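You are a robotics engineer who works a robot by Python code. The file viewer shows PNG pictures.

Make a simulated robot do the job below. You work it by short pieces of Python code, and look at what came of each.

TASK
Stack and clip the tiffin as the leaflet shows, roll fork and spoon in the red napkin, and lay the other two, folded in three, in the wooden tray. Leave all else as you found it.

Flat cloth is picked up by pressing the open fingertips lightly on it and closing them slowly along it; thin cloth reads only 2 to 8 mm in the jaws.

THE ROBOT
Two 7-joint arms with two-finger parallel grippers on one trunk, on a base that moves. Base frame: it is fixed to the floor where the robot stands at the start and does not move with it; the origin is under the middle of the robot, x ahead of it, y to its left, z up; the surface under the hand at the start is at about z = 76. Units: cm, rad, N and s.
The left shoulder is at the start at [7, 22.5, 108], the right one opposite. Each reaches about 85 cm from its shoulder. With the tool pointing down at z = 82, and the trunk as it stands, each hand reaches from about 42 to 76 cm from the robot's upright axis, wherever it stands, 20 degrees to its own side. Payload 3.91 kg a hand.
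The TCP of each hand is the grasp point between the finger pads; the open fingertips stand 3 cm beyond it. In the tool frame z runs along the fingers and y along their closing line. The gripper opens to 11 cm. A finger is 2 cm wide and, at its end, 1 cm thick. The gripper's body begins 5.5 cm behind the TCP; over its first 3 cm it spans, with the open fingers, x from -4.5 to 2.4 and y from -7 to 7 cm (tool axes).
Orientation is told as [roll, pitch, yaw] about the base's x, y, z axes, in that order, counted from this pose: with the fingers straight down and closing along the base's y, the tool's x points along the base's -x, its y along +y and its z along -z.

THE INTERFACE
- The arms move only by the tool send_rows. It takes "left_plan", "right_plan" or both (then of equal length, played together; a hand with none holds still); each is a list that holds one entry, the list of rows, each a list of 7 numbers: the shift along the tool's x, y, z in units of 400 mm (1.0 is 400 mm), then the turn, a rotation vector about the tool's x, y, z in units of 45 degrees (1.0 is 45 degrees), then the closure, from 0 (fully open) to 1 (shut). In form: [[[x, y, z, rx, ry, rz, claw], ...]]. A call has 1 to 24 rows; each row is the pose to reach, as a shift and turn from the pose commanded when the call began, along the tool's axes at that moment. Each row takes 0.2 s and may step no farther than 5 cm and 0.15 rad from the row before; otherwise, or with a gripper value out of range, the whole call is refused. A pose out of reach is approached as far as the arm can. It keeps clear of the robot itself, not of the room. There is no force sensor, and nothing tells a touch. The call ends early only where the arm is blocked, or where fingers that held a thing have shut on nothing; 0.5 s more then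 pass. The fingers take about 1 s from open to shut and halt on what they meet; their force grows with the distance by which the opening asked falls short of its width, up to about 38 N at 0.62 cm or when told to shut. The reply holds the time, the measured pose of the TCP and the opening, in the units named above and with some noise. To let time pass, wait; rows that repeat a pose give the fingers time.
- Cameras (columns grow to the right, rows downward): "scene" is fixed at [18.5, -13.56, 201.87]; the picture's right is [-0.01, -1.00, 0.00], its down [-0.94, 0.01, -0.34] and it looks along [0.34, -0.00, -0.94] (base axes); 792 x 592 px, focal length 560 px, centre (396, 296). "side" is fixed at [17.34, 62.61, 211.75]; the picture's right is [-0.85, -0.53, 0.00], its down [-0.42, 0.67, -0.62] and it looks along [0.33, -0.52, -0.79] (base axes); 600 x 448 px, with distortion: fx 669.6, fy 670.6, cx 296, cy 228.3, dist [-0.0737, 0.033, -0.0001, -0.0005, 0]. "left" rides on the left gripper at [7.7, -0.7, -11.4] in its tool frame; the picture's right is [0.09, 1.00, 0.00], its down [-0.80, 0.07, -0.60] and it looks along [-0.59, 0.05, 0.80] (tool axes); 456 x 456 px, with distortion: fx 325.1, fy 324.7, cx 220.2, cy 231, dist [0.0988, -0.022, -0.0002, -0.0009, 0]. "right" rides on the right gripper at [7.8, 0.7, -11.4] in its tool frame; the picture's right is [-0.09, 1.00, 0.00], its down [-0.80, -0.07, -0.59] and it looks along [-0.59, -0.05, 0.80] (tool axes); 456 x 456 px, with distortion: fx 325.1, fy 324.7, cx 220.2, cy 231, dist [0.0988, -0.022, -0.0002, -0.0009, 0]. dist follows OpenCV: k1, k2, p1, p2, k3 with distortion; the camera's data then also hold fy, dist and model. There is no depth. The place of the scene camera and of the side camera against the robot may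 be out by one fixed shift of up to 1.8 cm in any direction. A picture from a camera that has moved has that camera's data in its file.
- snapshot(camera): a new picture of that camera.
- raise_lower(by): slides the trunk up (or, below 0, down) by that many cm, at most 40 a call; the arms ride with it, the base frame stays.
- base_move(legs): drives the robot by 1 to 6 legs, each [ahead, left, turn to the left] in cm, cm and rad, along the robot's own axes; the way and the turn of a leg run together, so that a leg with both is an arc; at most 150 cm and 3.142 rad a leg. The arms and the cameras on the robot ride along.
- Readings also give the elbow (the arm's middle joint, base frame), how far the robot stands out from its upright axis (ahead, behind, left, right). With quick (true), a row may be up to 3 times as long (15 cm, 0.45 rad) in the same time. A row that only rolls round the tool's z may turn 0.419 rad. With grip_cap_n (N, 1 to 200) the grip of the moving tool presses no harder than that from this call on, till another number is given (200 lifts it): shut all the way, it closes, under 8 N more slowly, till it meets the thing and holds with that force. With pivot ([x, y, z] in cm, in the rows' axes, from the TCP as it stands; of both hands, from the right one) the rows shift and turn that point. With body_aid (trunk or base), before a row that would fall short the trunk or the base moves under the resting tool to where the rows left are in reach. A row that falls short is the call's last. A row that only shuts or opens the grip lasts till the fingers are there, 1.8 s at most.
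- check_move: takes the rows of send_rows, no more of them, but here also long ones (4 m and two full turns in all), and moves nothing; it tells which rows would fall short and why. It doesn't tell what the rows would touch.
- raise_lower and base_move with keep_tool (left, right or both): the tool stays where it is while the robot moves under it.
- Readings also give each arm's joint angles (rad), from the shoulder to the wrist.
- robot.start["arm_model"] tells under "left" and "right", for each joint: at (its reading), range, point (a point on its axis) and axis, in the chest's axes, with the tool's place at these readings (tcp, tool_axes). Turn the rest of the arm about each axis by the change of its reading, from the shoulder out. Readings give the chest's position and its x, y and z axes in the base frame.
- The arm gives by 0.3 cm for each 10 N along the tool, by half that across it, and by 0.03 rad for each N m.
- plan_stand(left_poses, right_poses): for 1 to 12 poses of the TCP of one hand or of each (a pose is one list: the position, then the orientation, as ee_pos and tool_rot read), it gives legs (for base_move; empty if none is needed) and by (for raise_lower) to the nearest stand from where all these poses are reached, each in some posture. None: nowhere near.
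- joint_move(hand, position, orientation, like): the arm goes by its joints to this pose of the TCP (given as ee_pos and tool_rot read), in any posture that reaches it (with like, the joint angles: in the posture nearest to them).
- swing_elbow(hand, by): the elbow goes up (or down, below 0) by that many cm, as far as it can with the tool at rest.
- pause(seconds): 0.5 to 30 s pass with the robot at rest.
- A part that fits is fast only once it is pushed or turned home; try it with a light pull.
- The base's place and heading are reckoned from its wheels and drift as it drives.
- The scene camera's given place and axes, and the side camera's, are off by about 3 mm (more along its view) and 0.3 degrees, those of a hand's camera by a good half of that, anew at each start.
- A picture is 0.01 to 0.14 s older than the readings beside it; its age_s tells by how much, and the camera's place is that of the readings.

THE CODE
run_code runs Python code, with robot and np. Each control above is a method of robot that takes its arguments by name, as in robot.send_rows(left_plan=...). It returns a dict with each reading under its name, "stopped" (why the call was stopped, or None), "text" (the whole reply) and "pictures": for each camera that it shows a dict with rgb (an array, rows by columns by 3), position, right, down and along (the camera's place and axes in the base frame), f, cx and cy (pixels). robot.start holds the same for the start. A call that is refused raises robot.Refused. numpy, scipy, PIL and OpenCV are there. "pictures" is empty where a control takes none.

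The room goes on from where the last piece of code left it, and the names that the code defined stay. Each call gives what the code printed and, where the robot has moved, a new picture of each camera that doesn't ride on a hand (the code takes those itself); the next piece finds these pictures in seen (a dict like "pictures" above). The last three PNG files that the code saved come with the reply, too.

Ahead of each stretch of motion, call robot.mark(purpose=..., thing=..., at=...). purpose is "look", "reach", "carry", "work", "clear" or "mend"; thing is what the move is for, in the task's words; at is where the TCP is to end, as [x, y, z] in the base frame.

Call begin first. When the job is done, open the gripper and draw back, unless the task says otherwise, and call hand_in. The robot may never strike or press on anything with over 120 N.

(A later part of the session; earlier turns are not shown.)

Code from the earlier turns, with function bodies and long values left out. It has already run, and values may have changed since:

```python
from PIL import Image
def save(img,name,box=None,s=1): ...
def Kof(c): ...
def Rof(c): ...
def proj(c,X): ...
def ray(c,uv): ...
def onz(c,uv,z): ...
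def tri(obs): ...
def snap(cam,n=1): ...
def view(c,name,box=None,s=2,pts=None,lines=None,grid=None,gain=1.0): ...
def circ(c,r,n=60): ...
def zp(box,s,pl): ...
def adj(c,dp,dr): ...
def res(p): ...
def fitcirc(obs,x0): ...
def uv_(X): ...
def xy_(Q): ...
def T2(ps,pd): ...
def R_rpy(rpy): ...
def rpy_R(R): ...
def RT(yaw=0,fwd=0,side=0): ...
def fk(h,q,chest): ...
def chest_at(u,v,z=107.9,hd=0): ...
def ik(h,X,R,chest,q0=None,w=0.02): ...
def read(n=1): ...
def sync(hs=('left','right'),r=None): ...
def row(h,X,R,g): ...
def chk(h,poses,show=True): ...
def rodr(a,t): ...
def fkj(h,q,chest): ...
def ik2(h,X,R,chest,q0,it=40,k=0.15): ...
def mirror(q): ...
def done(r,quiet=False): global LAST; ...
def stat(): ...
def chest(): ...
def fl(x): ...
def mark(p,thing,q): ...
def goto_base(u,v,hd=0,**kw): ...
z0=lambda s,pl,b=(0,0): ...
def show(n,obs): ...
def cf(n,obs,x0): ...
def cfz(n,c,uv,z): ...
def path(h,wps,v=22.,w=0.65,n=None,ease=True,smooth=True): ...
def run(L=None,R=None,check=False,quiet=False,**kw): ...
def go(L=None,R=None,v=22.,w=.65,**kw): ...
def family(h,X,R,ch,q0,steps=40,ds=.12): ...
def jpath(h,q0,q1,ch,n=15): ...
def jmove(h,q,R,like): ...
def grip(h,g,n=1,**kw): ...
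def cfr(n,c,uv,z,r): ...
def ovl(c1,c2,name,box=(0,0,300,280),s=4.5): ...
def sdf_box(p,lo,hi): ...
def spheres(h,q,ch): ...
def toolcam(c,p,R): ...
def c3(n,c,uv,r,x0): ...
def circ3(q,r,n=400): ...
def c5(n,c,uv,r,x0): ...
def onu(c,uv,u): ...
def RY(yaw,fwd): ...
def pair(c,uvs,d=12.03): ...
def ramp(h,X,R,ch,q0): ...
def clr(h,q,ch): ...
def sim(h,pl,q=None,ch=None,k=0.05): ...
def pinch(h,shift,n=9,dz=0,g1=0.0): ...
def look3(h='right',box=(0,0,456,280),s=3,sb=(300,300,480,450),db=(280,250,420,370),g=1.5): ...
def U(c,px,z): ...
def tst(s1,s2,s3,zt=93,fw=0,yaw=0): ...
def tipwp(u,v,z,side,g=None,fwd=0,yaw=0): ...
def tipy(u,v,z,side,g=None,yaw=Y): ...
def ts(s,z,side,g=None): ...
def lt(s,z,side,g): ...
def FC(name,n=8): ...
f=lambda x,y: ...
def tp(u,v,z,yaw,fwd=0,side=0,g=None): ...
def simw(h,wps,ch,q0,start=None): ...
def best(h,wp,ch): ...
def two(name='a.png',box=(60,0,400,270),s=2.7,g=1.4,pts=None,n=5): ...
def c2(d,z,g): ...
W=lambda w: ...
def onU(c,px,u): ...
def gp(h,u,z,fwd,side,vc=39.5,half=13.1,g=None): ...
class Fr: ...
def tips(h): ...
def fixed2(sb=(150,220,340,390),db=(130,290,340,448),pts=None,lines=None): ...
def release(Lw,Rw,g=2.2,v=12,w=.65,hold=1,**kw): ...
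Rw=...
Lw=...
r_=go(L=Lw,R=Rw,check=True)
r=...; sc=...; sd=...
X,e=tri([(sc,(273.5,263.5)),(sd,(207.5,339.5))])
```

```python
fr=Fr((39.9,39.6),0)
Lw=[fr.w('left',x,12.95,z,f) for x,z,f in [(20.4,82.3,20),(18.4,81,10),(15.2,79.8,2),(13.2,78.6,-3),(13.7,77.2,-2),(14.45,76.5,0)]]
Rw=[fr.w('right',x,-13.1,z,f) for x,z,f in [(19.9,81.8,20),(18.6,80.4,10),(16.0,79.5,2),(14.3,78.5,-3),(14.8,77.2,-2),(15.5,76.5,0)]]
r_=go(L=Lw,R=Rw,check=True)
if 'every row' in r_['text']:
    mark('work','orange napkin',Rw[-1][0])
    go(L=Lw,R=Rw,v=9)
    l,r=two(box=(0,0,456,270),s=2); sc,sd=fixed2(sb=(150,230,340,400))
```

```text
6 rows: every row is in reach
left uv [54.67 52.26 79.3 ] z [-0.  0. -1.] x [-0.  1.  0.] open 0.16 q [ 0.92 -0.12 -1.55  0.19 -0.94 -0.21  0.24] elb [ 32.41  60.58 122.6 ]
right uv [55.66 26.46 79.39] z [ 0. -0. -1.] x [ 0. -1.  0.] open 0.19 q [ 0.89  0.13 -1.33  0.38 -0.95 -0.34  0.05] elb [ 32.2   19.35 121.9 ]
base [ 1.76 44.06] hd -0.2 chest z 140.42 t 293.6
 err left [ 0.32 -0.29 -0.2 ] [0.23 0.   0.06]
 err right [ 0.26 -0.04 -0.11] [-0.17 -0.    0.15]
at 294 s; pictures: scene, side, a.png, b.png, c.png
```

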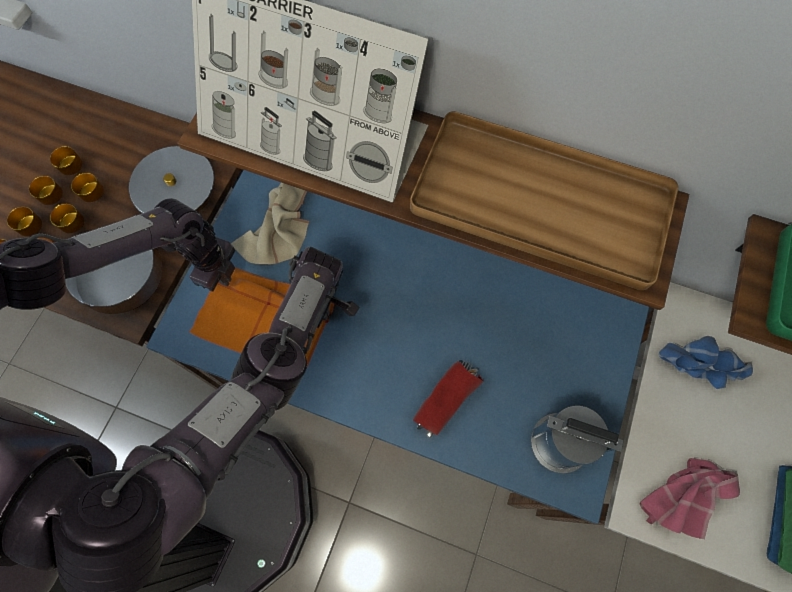

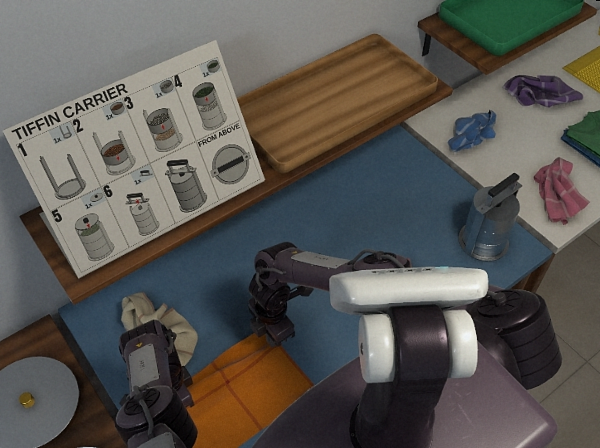

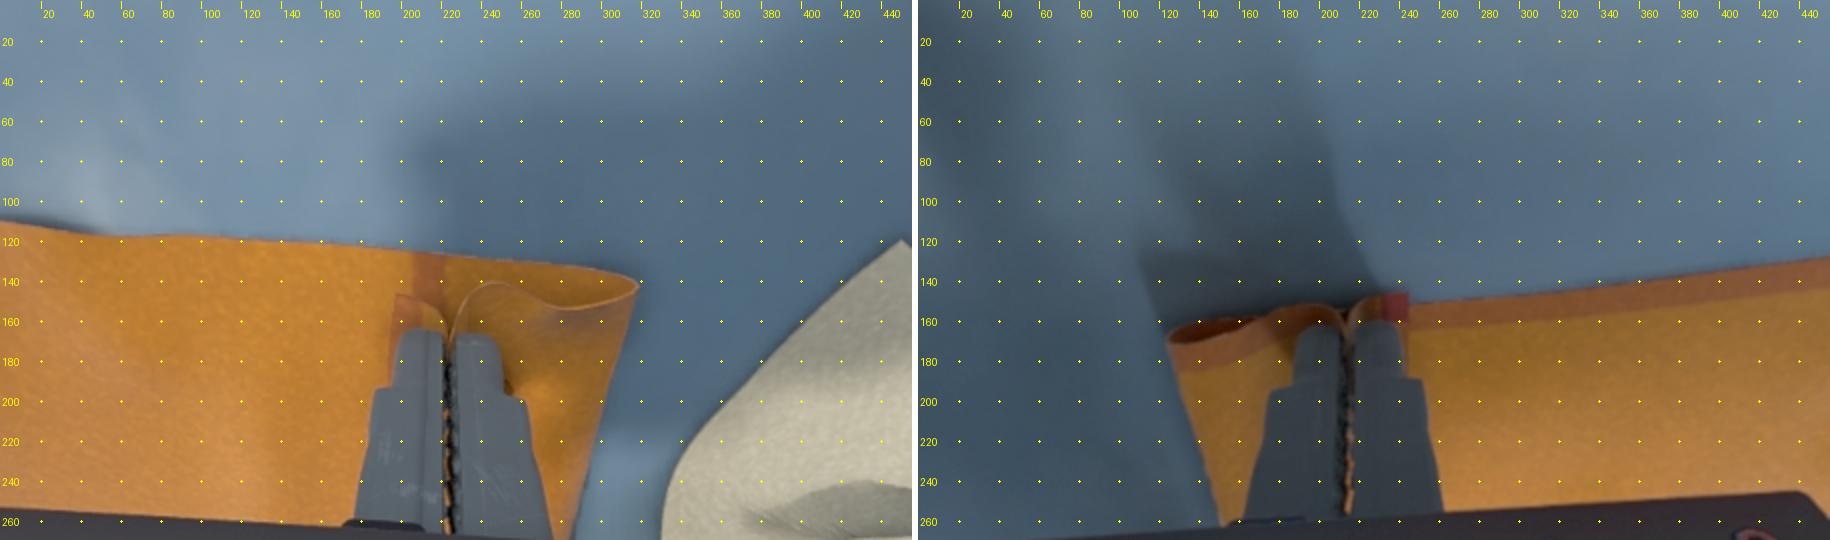

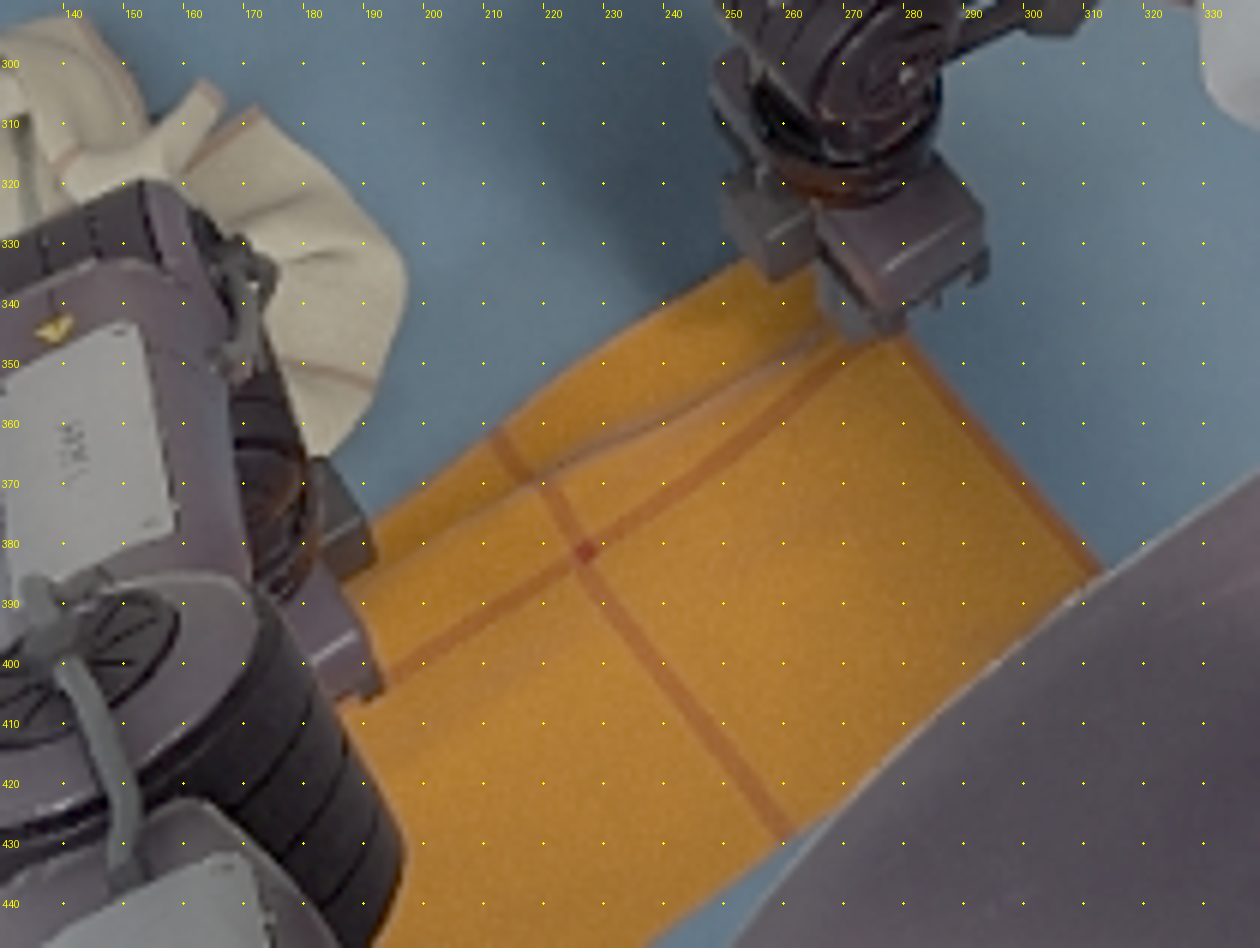

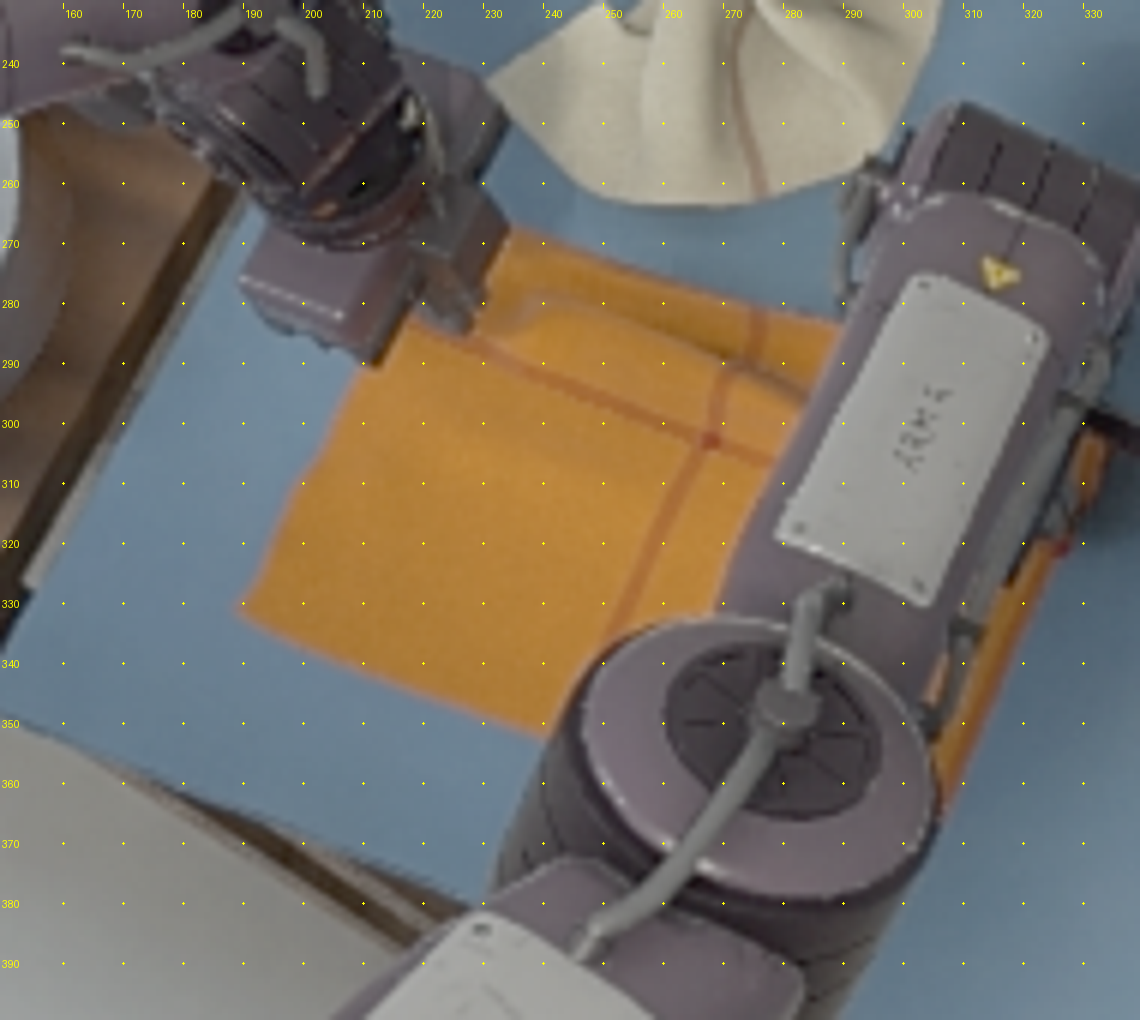

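```python
mark('clear','orange napkin',fr.w('right',3,-13,83)[0])
Lp=[W(fr.w('left',14.45-1.4*t,13.1,76.35-.1*t,g=0.2+2.8*t)) for t in (.33,.66,1,1)]
Rp=[W(fr.w('right',15.5-1.8*t,-13.1,76.3-.1*t,g=0.2+3.6*t)) for t in (.33,.66,1,1)]
for p in (Lp,Rp): p[-1]=(p[-1][0]+xy_([-.15,0,0]),p[-1][1],p[-1][2])
run(Lp,Rp,quiet=True)
go(L=[fr.w('left',12.2,13.1,78.5,g=3.2),fr.w('left',8,13.2,82.5,g=3.6),fr.w('left',4.5,13.3,83.5,g=3.6)],R=[fr.w('right',12.8,-13.1,78.5,g=3.8),fr.w('right',8,-13.1,82.5,g=3.6),fr.w('right',4.5,-13,83.5,g=3.6)],v=15)
l,r=two(box=(0,0,456,270),s=2); sc,sd=fixed2(sb=(150,230,340,400))
```

```text
left uv [44.4  52.73 86.57] z [ 0.  0. -1.] x [-0.  1.  0.] open 3.58 q [ 0.9   0.43 -1.52  1.34 -1.16 -0.54  0.79] elb [ 30.87  76.81 123.  ]
right uv [44.43 26.59 86.54] z [ 0. -0. -1.] x [ 0. -1.  0.] open 3.49 q [ 0.74  0.62 -1.29  1.41 -1.18 -0.59  0.56] elb [ 26.25   5.28 122.1 ]
base [ 1.76 44.06] hd -0.2 chest z 140.44 t 297.6
 err left [ 0.   -0.17  0.07] [ 0.11 -0.29  0.06]
 err right [ 0.03 -0.01  0.04] [-0.17 -0.11  0.15]
at 298 s; pictures: scene, side, a.png, b.png, c.png
```

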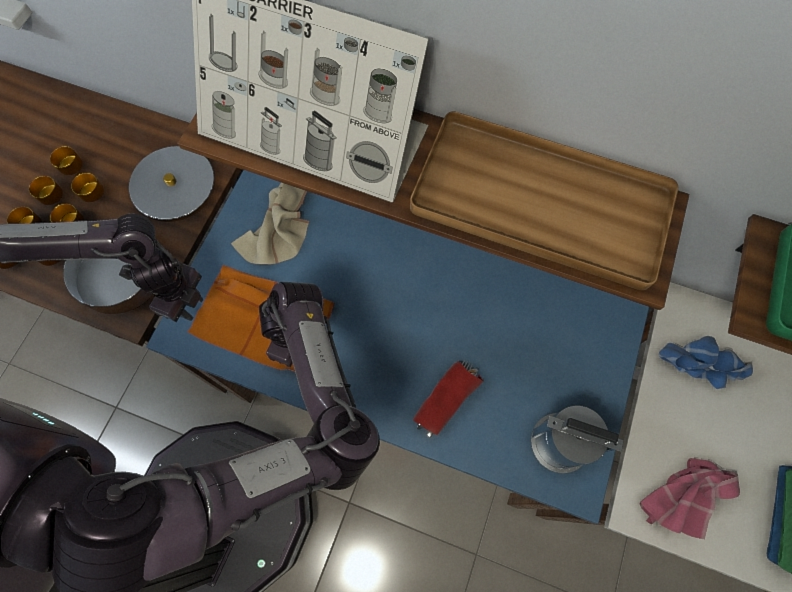

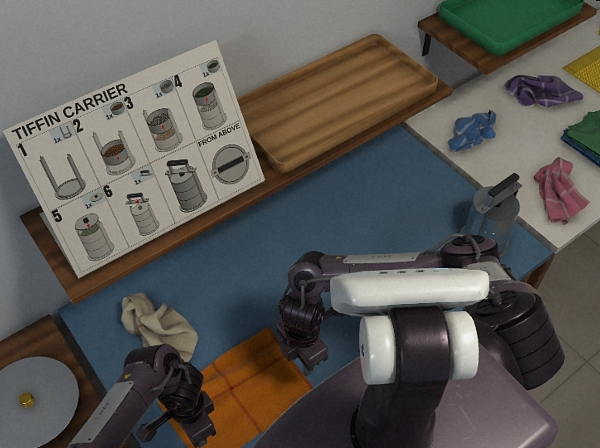

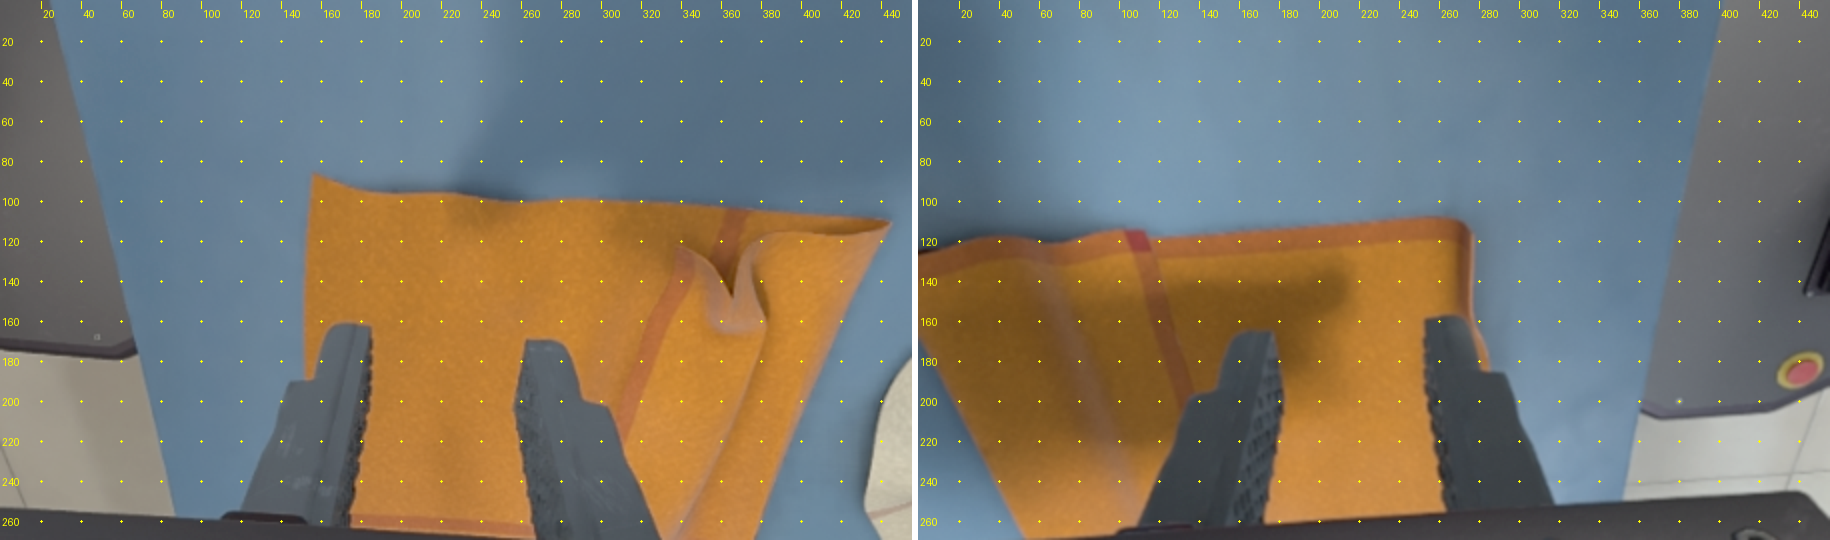

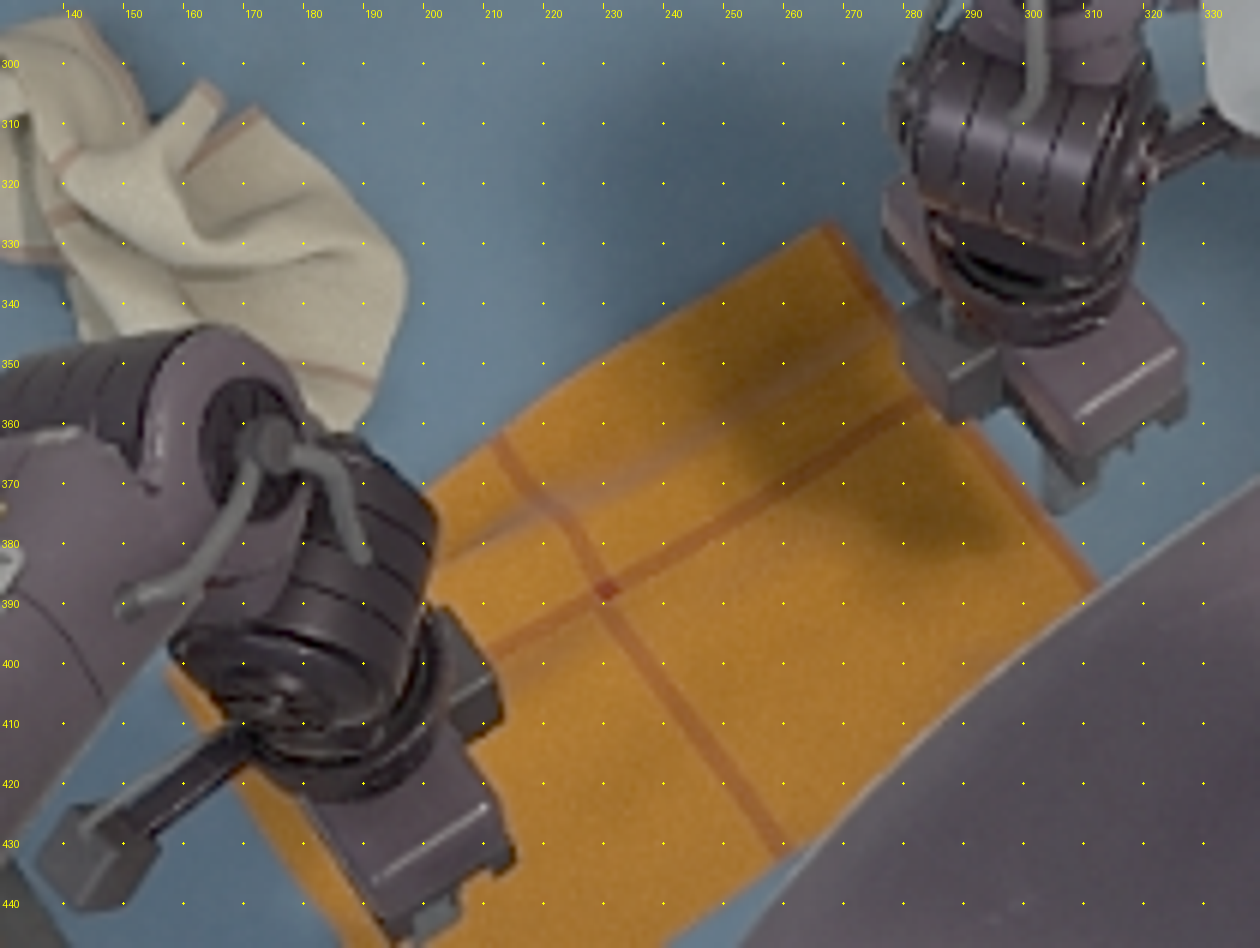

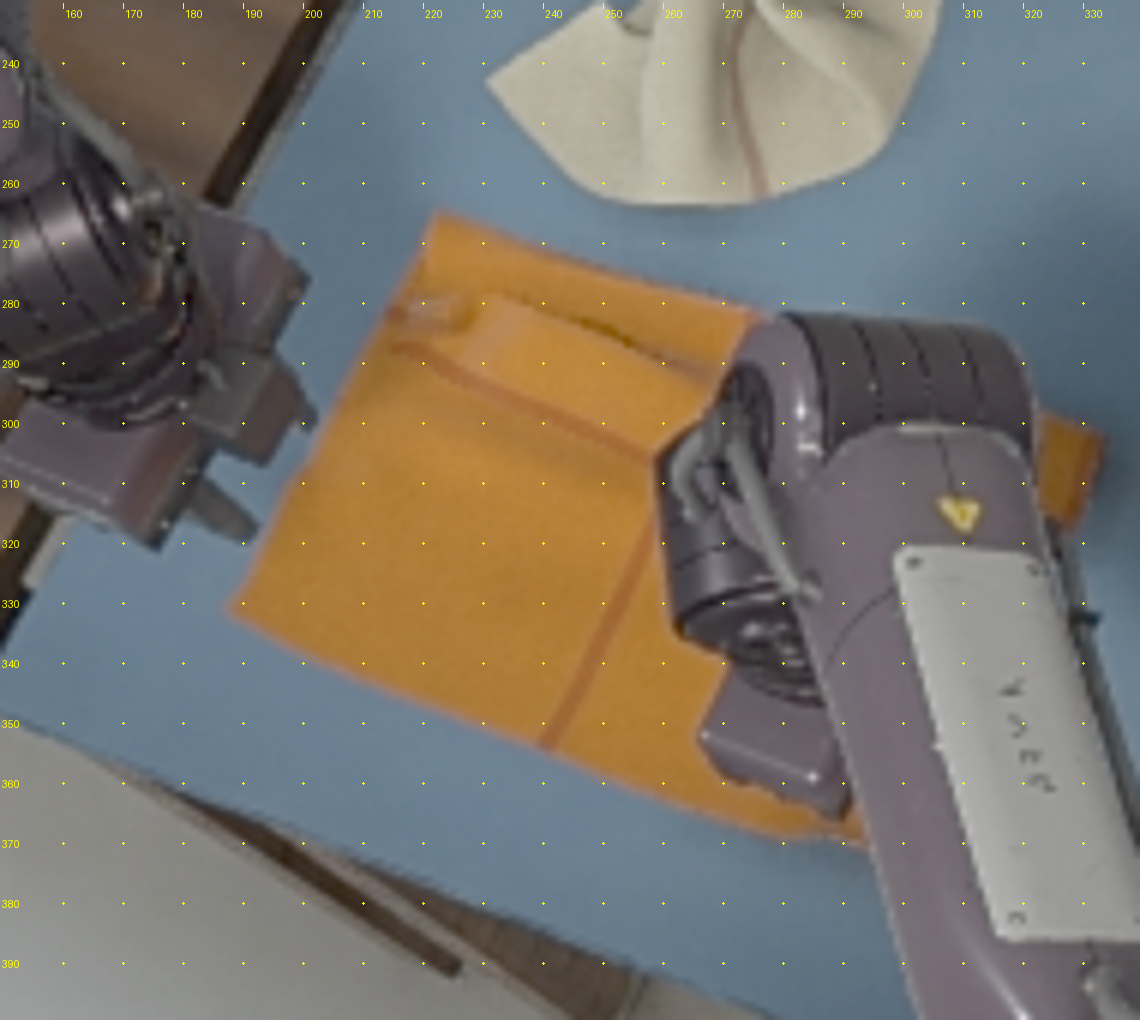

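```python
l=snap('left',10); r=snap('right',10)
F=lambda c,px,z: fr.xy(U(c,px,z)).round(2).tolist()
print('L corner/edge',F(l,[(155.5,86),(152,130),(151,185),(185,95),(220,95),(300,99),(365,103)],76.2))
print('L flap',F(l,[(340,122),(328,155),(305,205)],76.6),'apex',F(l,[(444,110),(380,260)],76.7),'ridge',F(l,[(366,147)],78))
print('R corner',F(r,[(276,113),(277,160),(285,185),(255,107),(200,111),(130,117)],76.3))
print('R flap',F(r,[(112,114),(138,197)],76.5),'apex',F(r,[(0,170),(52,265)],76.7))
print('scene',F(sc,[(187,331),(240,354),(280,368.5),(222,264.5),(275,281),(333.5,302)],76.4))
print('side flap',F(sd,[(231,389.5),(283,357),(212,401)],76.5))
view(l,'a.png',(290,80,456,270),6,gain=1.6,grid=20); view(r,'b.png',(200,80,320,230),7,gain=1.7,grid=20)
```

```text
L corner/edge [[0.41, 15.59, 76.2], [0.06, 12.84, 76.2], [-0.18, 8.67, 76.2], [2.22, 15.25, 76.2], [4.42, 15.45, 76.2], [9.49, 15.62, 76.2], [13.64, 15.66, 76.2]]
L flap [[12.3, 14.52, 76.6], [12.21, 12.26, 76.6], [11.64, 8.15, 76.6]] apex [[18.36, 15.65, 76.7], [19.29, 3.25, 76.7]] ridge [[13.87, 13.51, 78.0]]
R corner [[0.81, -13.91, 76.3], [0.66, -10.66, 76.3], [0.03, -8.6, 76.3], [2.16, -14.41, 76.3], [5.71, -14.47, 76.3], [10.3, -14.44, 76.3]]
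R flap [[11.33, -14.75, 76.5], [11.18, -8.61, 76.5]] apex [[19.98, -11.55, 76.7], [19.99, -2.61, 76.7]]
scene [[0.22, 15.18, 76.4], [-0.37, 1.08, 76.4], [-0.19, -9.01, 76.4], [18.38, 15.21, 76.4], [19.03, 1.21, 76.4], [19.07, -14.17, 76.4]]
side flap [[11.2, 0.8, 76.5], [10.72, -12.88, 76.5], [11.44, 5.55, 76.5]]
at 298 s; pictures: a.png, b.png
```

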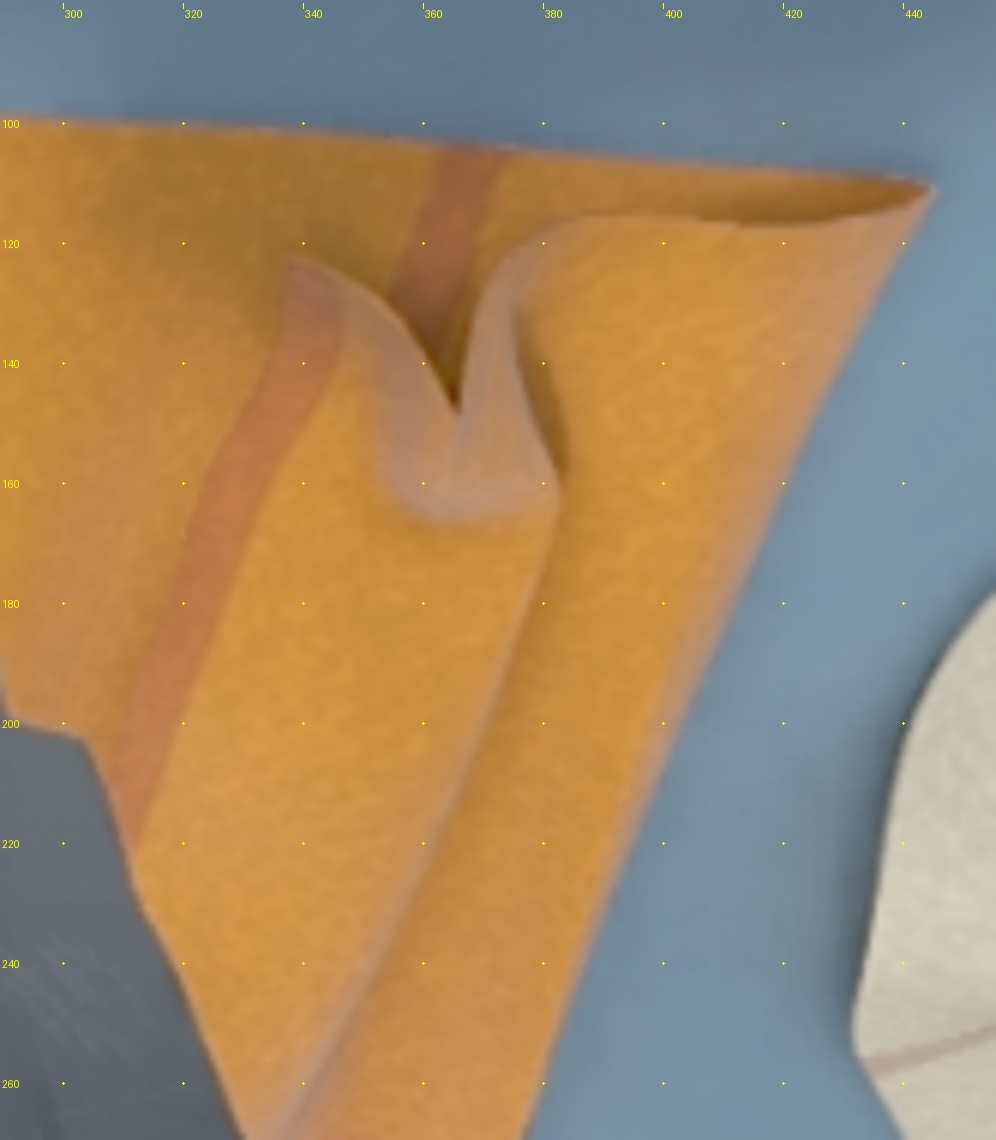

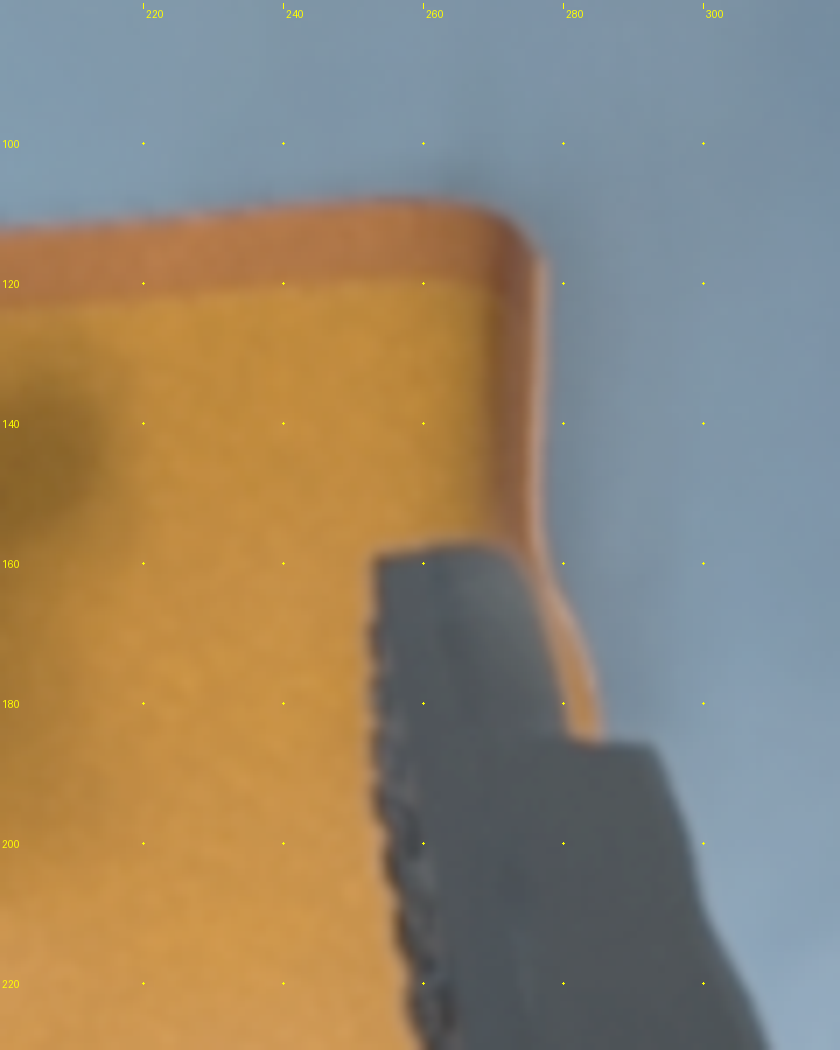

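```python
mark('mend','orange napkin',fr.w('left',14,11.4,76.1)[0])
go(L=[fr.w('left',13,11.8,80.5,g=3.6),fr.w('left',15.0,11.5,78.2,g=3.6),fr.w('left',15.05,11.5,76.12,g=3.6)],v=15,quiet=True)
l0=snap('left',3)
Lp=[W(fr.w('left',15.05-1.3*t,11.5,76.08,g=3.6+2.6*t)) for t in (.33,.66,1,1.02)]
run(Lp,None)
l1=snap('left',3)
go(L=[fr.w('left',13.3,11.6,78.5,g=6.0),fr.w('left',9,12.8,82,g=4.5),fr.w('left',5,13.6,82.5,g=3.4)],v=16,quiet=True)
l=snap('left',6)
ims=[view(c,None,b,3,gain=1.4,grid=20) for c,b in ((l0,(120,60,340,270)),(l1,(120,60,340,270)),(l,(236,60,456,270)))]
im=Image.new('RGB',(660*3,630)); [im.paste(i,(660*k,0)) for k,i in enumerate(ims)]; im.save('a.png')
```

```text
left uv [53.76 50.85 79.11] z [ 0.  0. -1.] x [0. 1. 0.] open 6.16 q [ 0.78 -0.02 -1.02  0.4  -0.85 -0.68 -0.08] elb [ 30.57  63.95 119.9 ]
right uv [44.46 26.55 86.55] z [ 0. -0. -1.] x [ 0. -1.  0.] open 3.49 q [ 0.74  0.62 -1.29  1.41 -1.18 -0.59  0.56] elb [ 26.25   5.28 122.1 ]
base [ 1.76 44.06] hd -0.2 chest z 140.52 t 300.9
 err left [ 0.13 -0.25  0.03] [ 0.29 -0.12 -0.16]
at 302 s; pictures: scene, side, a.png
```

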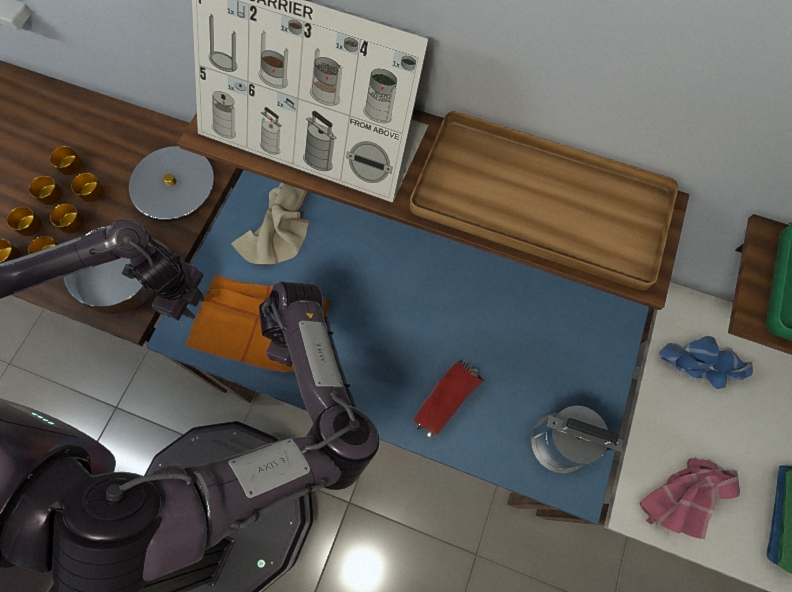

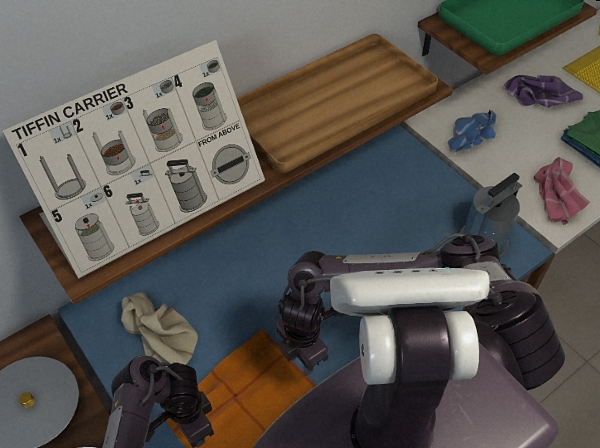

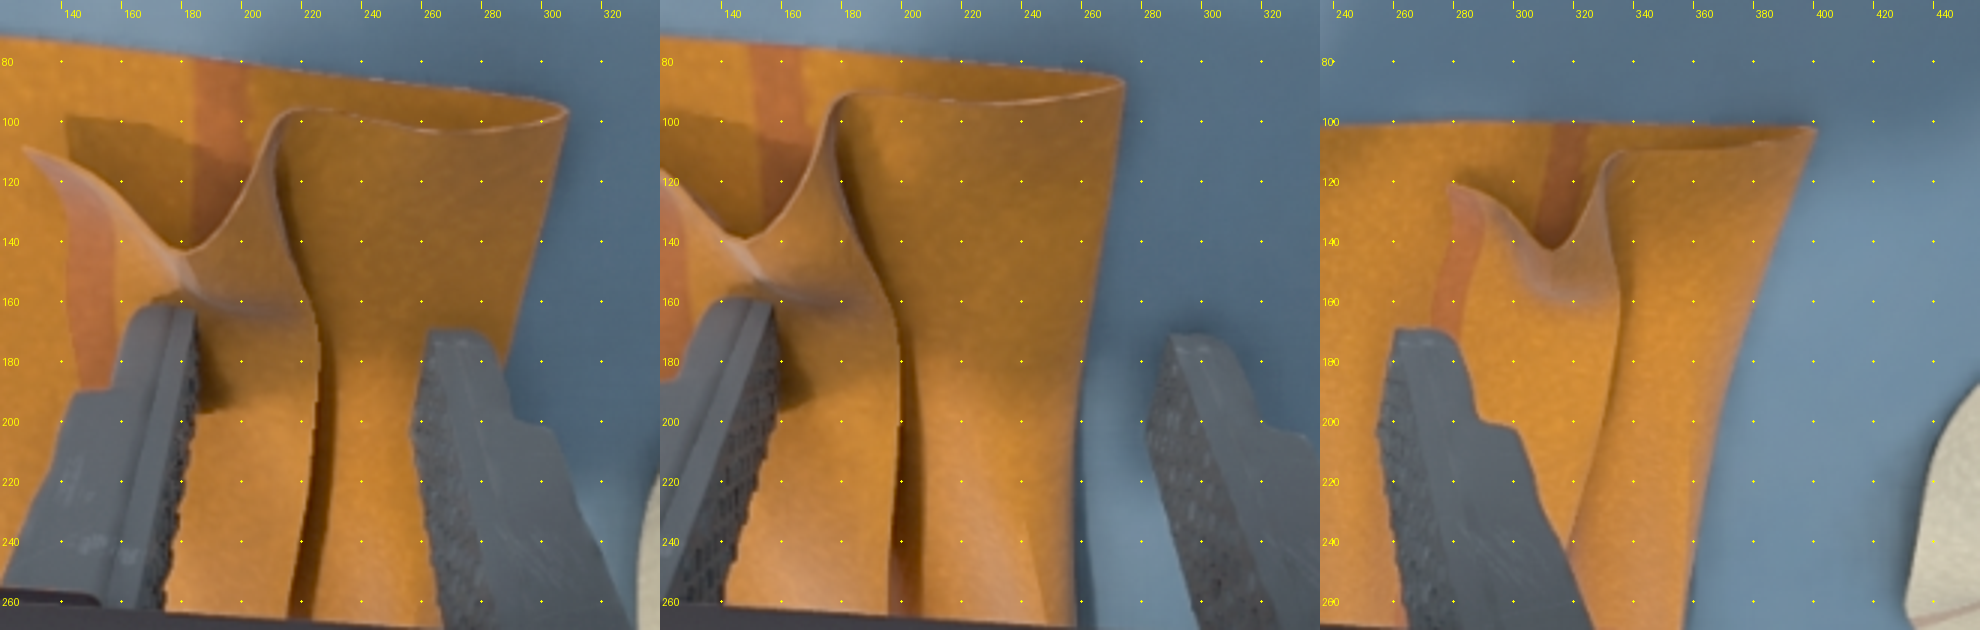

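```python
import inspect
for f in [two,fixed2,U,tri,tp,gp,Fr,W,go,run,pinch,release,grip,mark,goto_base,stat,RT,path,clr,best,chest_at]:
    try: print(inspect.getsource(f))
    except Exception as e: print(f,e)
stat()
```

```text
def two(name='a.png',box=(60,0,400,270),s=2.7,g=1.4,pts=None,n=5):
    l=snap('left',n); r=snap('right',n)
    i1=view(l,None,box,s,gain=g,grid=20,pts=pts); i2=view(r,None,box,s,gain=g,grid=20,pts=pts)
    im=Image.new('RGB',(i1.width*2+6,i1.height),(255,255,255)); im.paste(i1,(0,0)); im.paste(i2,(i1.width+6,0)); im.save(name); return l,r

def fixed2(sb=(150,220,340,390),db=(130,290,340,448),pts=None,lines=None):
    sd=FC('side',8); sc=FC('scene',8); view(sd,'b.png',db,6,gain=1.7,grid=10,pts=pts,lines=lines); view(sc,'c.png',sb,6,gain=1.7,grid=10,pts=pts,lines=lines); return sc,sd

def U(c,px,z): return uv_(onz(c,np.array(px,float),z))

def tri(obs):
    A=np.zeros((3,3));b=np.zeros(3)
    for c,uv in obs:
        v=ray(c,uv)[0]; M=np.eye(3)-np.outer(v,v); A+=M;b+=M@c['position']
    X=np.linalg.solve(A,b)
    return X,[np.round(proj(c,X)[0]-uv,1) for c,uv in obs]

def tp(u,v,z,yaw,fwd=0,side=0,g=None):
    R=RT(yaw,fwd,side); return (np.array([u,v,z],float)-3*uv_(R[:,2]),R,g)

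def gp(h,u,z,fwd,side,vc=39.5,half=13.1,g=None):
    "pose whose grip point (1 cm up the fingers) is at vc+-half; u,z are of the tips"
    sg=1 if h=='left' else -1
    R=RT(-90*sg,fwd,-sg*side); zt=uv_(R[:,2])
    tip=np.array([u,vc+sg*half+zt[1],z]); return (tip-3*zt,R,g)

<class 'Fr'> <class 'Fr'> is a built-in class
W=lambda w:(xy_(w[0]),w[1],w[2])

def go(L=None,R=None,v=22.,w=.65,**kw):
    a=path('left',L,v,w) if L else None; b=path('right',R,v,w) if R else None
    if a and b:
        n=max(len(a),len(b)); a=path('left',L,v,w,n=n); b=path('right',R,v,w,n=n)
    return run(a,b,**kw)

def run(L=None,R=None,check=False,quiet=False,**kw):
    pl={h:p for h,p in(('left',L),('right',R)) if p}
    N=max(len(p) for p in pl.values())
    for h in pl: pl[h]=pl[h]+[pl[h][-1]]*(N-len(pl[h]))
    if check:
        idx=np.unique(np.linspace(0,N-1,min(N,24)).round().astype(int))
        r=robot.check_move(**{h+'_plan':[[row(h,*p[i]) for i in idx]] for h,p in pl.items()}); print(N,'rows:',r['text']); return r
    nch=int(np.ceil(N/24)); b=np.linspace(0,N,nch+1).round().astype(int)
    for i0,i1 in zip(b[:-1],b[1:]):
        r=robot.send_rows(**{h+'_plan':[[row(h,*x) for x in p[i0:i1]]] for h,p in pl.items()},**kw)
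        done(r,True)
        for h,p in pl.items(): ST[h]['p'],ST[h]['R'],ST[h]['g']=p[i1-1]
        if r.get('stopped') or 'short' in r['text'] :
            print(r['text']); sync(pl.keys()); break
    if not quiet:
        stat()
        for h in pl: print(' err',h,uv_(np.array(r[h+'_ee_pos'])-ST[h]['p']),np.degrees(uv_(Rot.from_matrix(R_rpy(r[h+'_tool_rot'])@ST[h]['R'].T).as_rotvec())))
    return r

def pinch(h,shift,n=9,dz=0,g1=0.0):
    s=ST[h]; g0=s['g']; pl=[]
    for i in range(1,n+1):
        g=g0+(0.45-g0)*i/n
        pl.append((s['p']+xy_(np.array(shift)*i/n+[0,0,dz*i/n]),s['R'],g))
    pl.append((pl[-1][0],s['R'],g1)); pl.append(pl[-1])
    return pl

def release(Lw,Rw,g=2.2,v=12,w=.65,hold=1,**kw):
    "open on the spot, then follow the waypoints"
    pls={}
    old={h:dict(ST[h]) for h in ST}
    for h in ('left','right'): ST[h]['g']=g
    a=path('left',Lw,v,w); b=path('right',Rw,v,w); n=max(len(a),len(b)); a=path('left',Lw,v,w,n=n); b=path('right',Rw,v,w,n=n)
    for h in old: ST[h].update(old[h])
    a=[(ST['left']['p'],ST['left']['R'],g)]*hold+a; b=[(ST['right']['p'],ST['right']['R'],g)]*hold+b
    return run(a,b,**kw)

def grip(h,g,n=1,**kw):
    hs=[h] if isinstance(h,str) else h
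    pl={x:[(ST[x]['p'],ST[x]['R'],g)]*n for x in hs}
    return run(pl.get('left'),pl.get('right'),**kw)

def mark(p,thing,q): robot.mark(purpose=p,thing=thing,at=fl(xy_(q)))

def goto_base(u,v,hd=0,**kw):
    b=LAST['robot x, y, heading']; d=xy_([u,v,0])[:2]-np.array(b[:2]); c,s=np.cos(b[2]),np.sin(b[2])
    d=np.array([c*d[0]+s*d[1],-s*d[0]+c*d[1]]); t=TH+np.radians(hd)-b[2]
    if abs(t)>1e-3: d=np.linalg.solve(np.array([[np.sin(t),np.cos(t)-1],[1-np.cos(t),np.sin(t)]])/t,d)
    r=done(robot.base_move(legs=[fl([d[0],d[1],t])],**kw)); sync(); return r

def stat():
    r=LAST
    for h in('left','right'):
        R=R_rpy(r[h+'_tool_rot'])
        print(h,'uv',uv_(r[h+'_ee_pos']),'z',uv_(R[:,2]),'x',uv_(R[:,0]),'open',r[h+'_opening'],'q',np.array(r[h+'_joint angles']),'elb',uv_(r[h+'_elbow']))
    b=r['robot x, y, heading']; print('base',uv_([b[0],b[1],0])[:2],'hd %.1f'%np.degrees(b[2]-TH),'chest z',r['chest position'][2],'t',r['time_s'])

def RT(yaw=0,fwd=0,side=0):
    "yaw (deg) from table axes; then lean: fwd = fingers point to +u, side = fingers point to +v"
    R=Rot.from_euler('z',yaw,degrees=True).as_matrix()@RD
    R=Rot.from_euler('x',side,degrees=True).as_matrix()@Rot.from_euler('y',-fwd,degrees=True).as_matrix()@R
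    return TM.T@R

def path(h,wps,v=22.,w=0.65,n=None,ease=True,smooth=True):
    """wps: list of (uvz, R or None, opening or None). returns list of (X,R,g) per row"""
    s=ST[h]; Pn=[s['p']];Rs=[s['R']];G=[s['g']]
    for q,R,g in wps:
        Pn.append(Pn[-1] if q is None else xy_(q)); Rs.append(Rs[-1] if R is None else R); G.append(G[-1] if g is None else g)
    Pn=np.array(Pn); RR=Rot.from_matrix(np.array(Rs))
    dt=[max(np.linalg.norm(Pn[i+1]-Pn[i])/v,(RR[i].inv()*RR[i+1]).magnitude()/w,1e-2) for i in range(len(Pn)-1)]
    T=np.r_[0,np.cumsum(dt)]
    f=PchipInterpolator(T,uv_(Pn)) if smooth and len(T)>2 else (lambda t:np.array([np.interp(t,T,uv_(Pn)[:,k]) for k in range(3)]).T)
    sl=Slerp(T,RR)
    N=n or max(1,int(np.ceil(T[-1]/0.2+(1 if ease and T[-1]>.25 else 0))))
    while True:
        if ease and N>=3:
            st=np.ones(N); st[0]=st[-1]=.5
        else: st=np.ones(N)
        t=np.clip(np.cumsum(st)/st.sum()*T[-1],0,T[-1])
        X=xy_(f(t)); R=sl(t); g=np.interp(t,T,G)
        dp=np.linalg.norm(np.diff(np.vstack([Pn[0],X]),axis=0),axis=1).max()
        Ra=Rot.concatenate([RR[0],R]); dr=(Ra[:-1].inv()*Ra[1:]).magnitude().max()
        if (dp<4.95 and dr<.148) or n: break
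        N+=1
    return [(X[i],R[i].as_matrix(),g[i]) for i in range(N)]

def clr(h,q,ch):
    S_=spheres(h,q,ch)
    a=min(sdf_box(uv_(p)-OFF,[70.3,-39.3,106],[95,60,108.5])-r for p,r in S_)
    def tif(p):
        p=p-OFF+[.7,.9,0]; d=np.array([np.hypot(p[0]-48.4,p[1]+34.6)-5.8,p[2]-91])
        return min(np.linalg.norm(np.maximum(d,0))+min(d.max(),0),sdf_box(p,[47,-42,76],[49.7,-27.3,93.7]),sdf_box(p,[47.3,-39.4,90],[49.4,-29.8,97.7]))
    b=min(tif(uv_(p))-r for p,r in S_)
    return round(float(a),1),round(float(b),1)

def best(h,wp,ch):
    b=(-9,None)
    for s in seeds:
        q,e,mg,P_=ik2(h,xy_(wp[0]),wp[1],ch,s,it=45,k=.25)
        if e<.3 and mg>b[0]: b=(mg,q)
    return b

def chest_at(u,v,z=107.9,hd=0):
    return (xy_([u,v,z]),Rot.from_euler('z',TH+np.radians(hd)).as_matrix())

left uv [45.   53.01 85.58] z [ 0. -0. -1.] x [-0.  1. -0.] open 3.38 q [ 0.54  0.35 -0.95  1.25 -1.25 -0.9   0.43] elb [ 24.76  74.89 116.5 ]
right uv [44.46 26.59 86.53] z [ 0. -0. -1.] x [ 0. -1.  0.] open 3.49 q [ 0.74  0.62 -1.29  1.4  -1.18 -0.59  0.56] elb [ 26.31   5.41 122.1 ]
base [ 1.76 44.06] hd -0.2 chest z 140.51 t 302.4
at 302 s; pictures: none, as the robot has not moved
```

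```python
l,r=two('a.png'); sc,sd=fixed2()
```

```text
(c, name, box=None, s=2, pts=None, lines=None, grid=None, gain=1.0)
at 302 s; pictures: a.png, b.png, c.png
```

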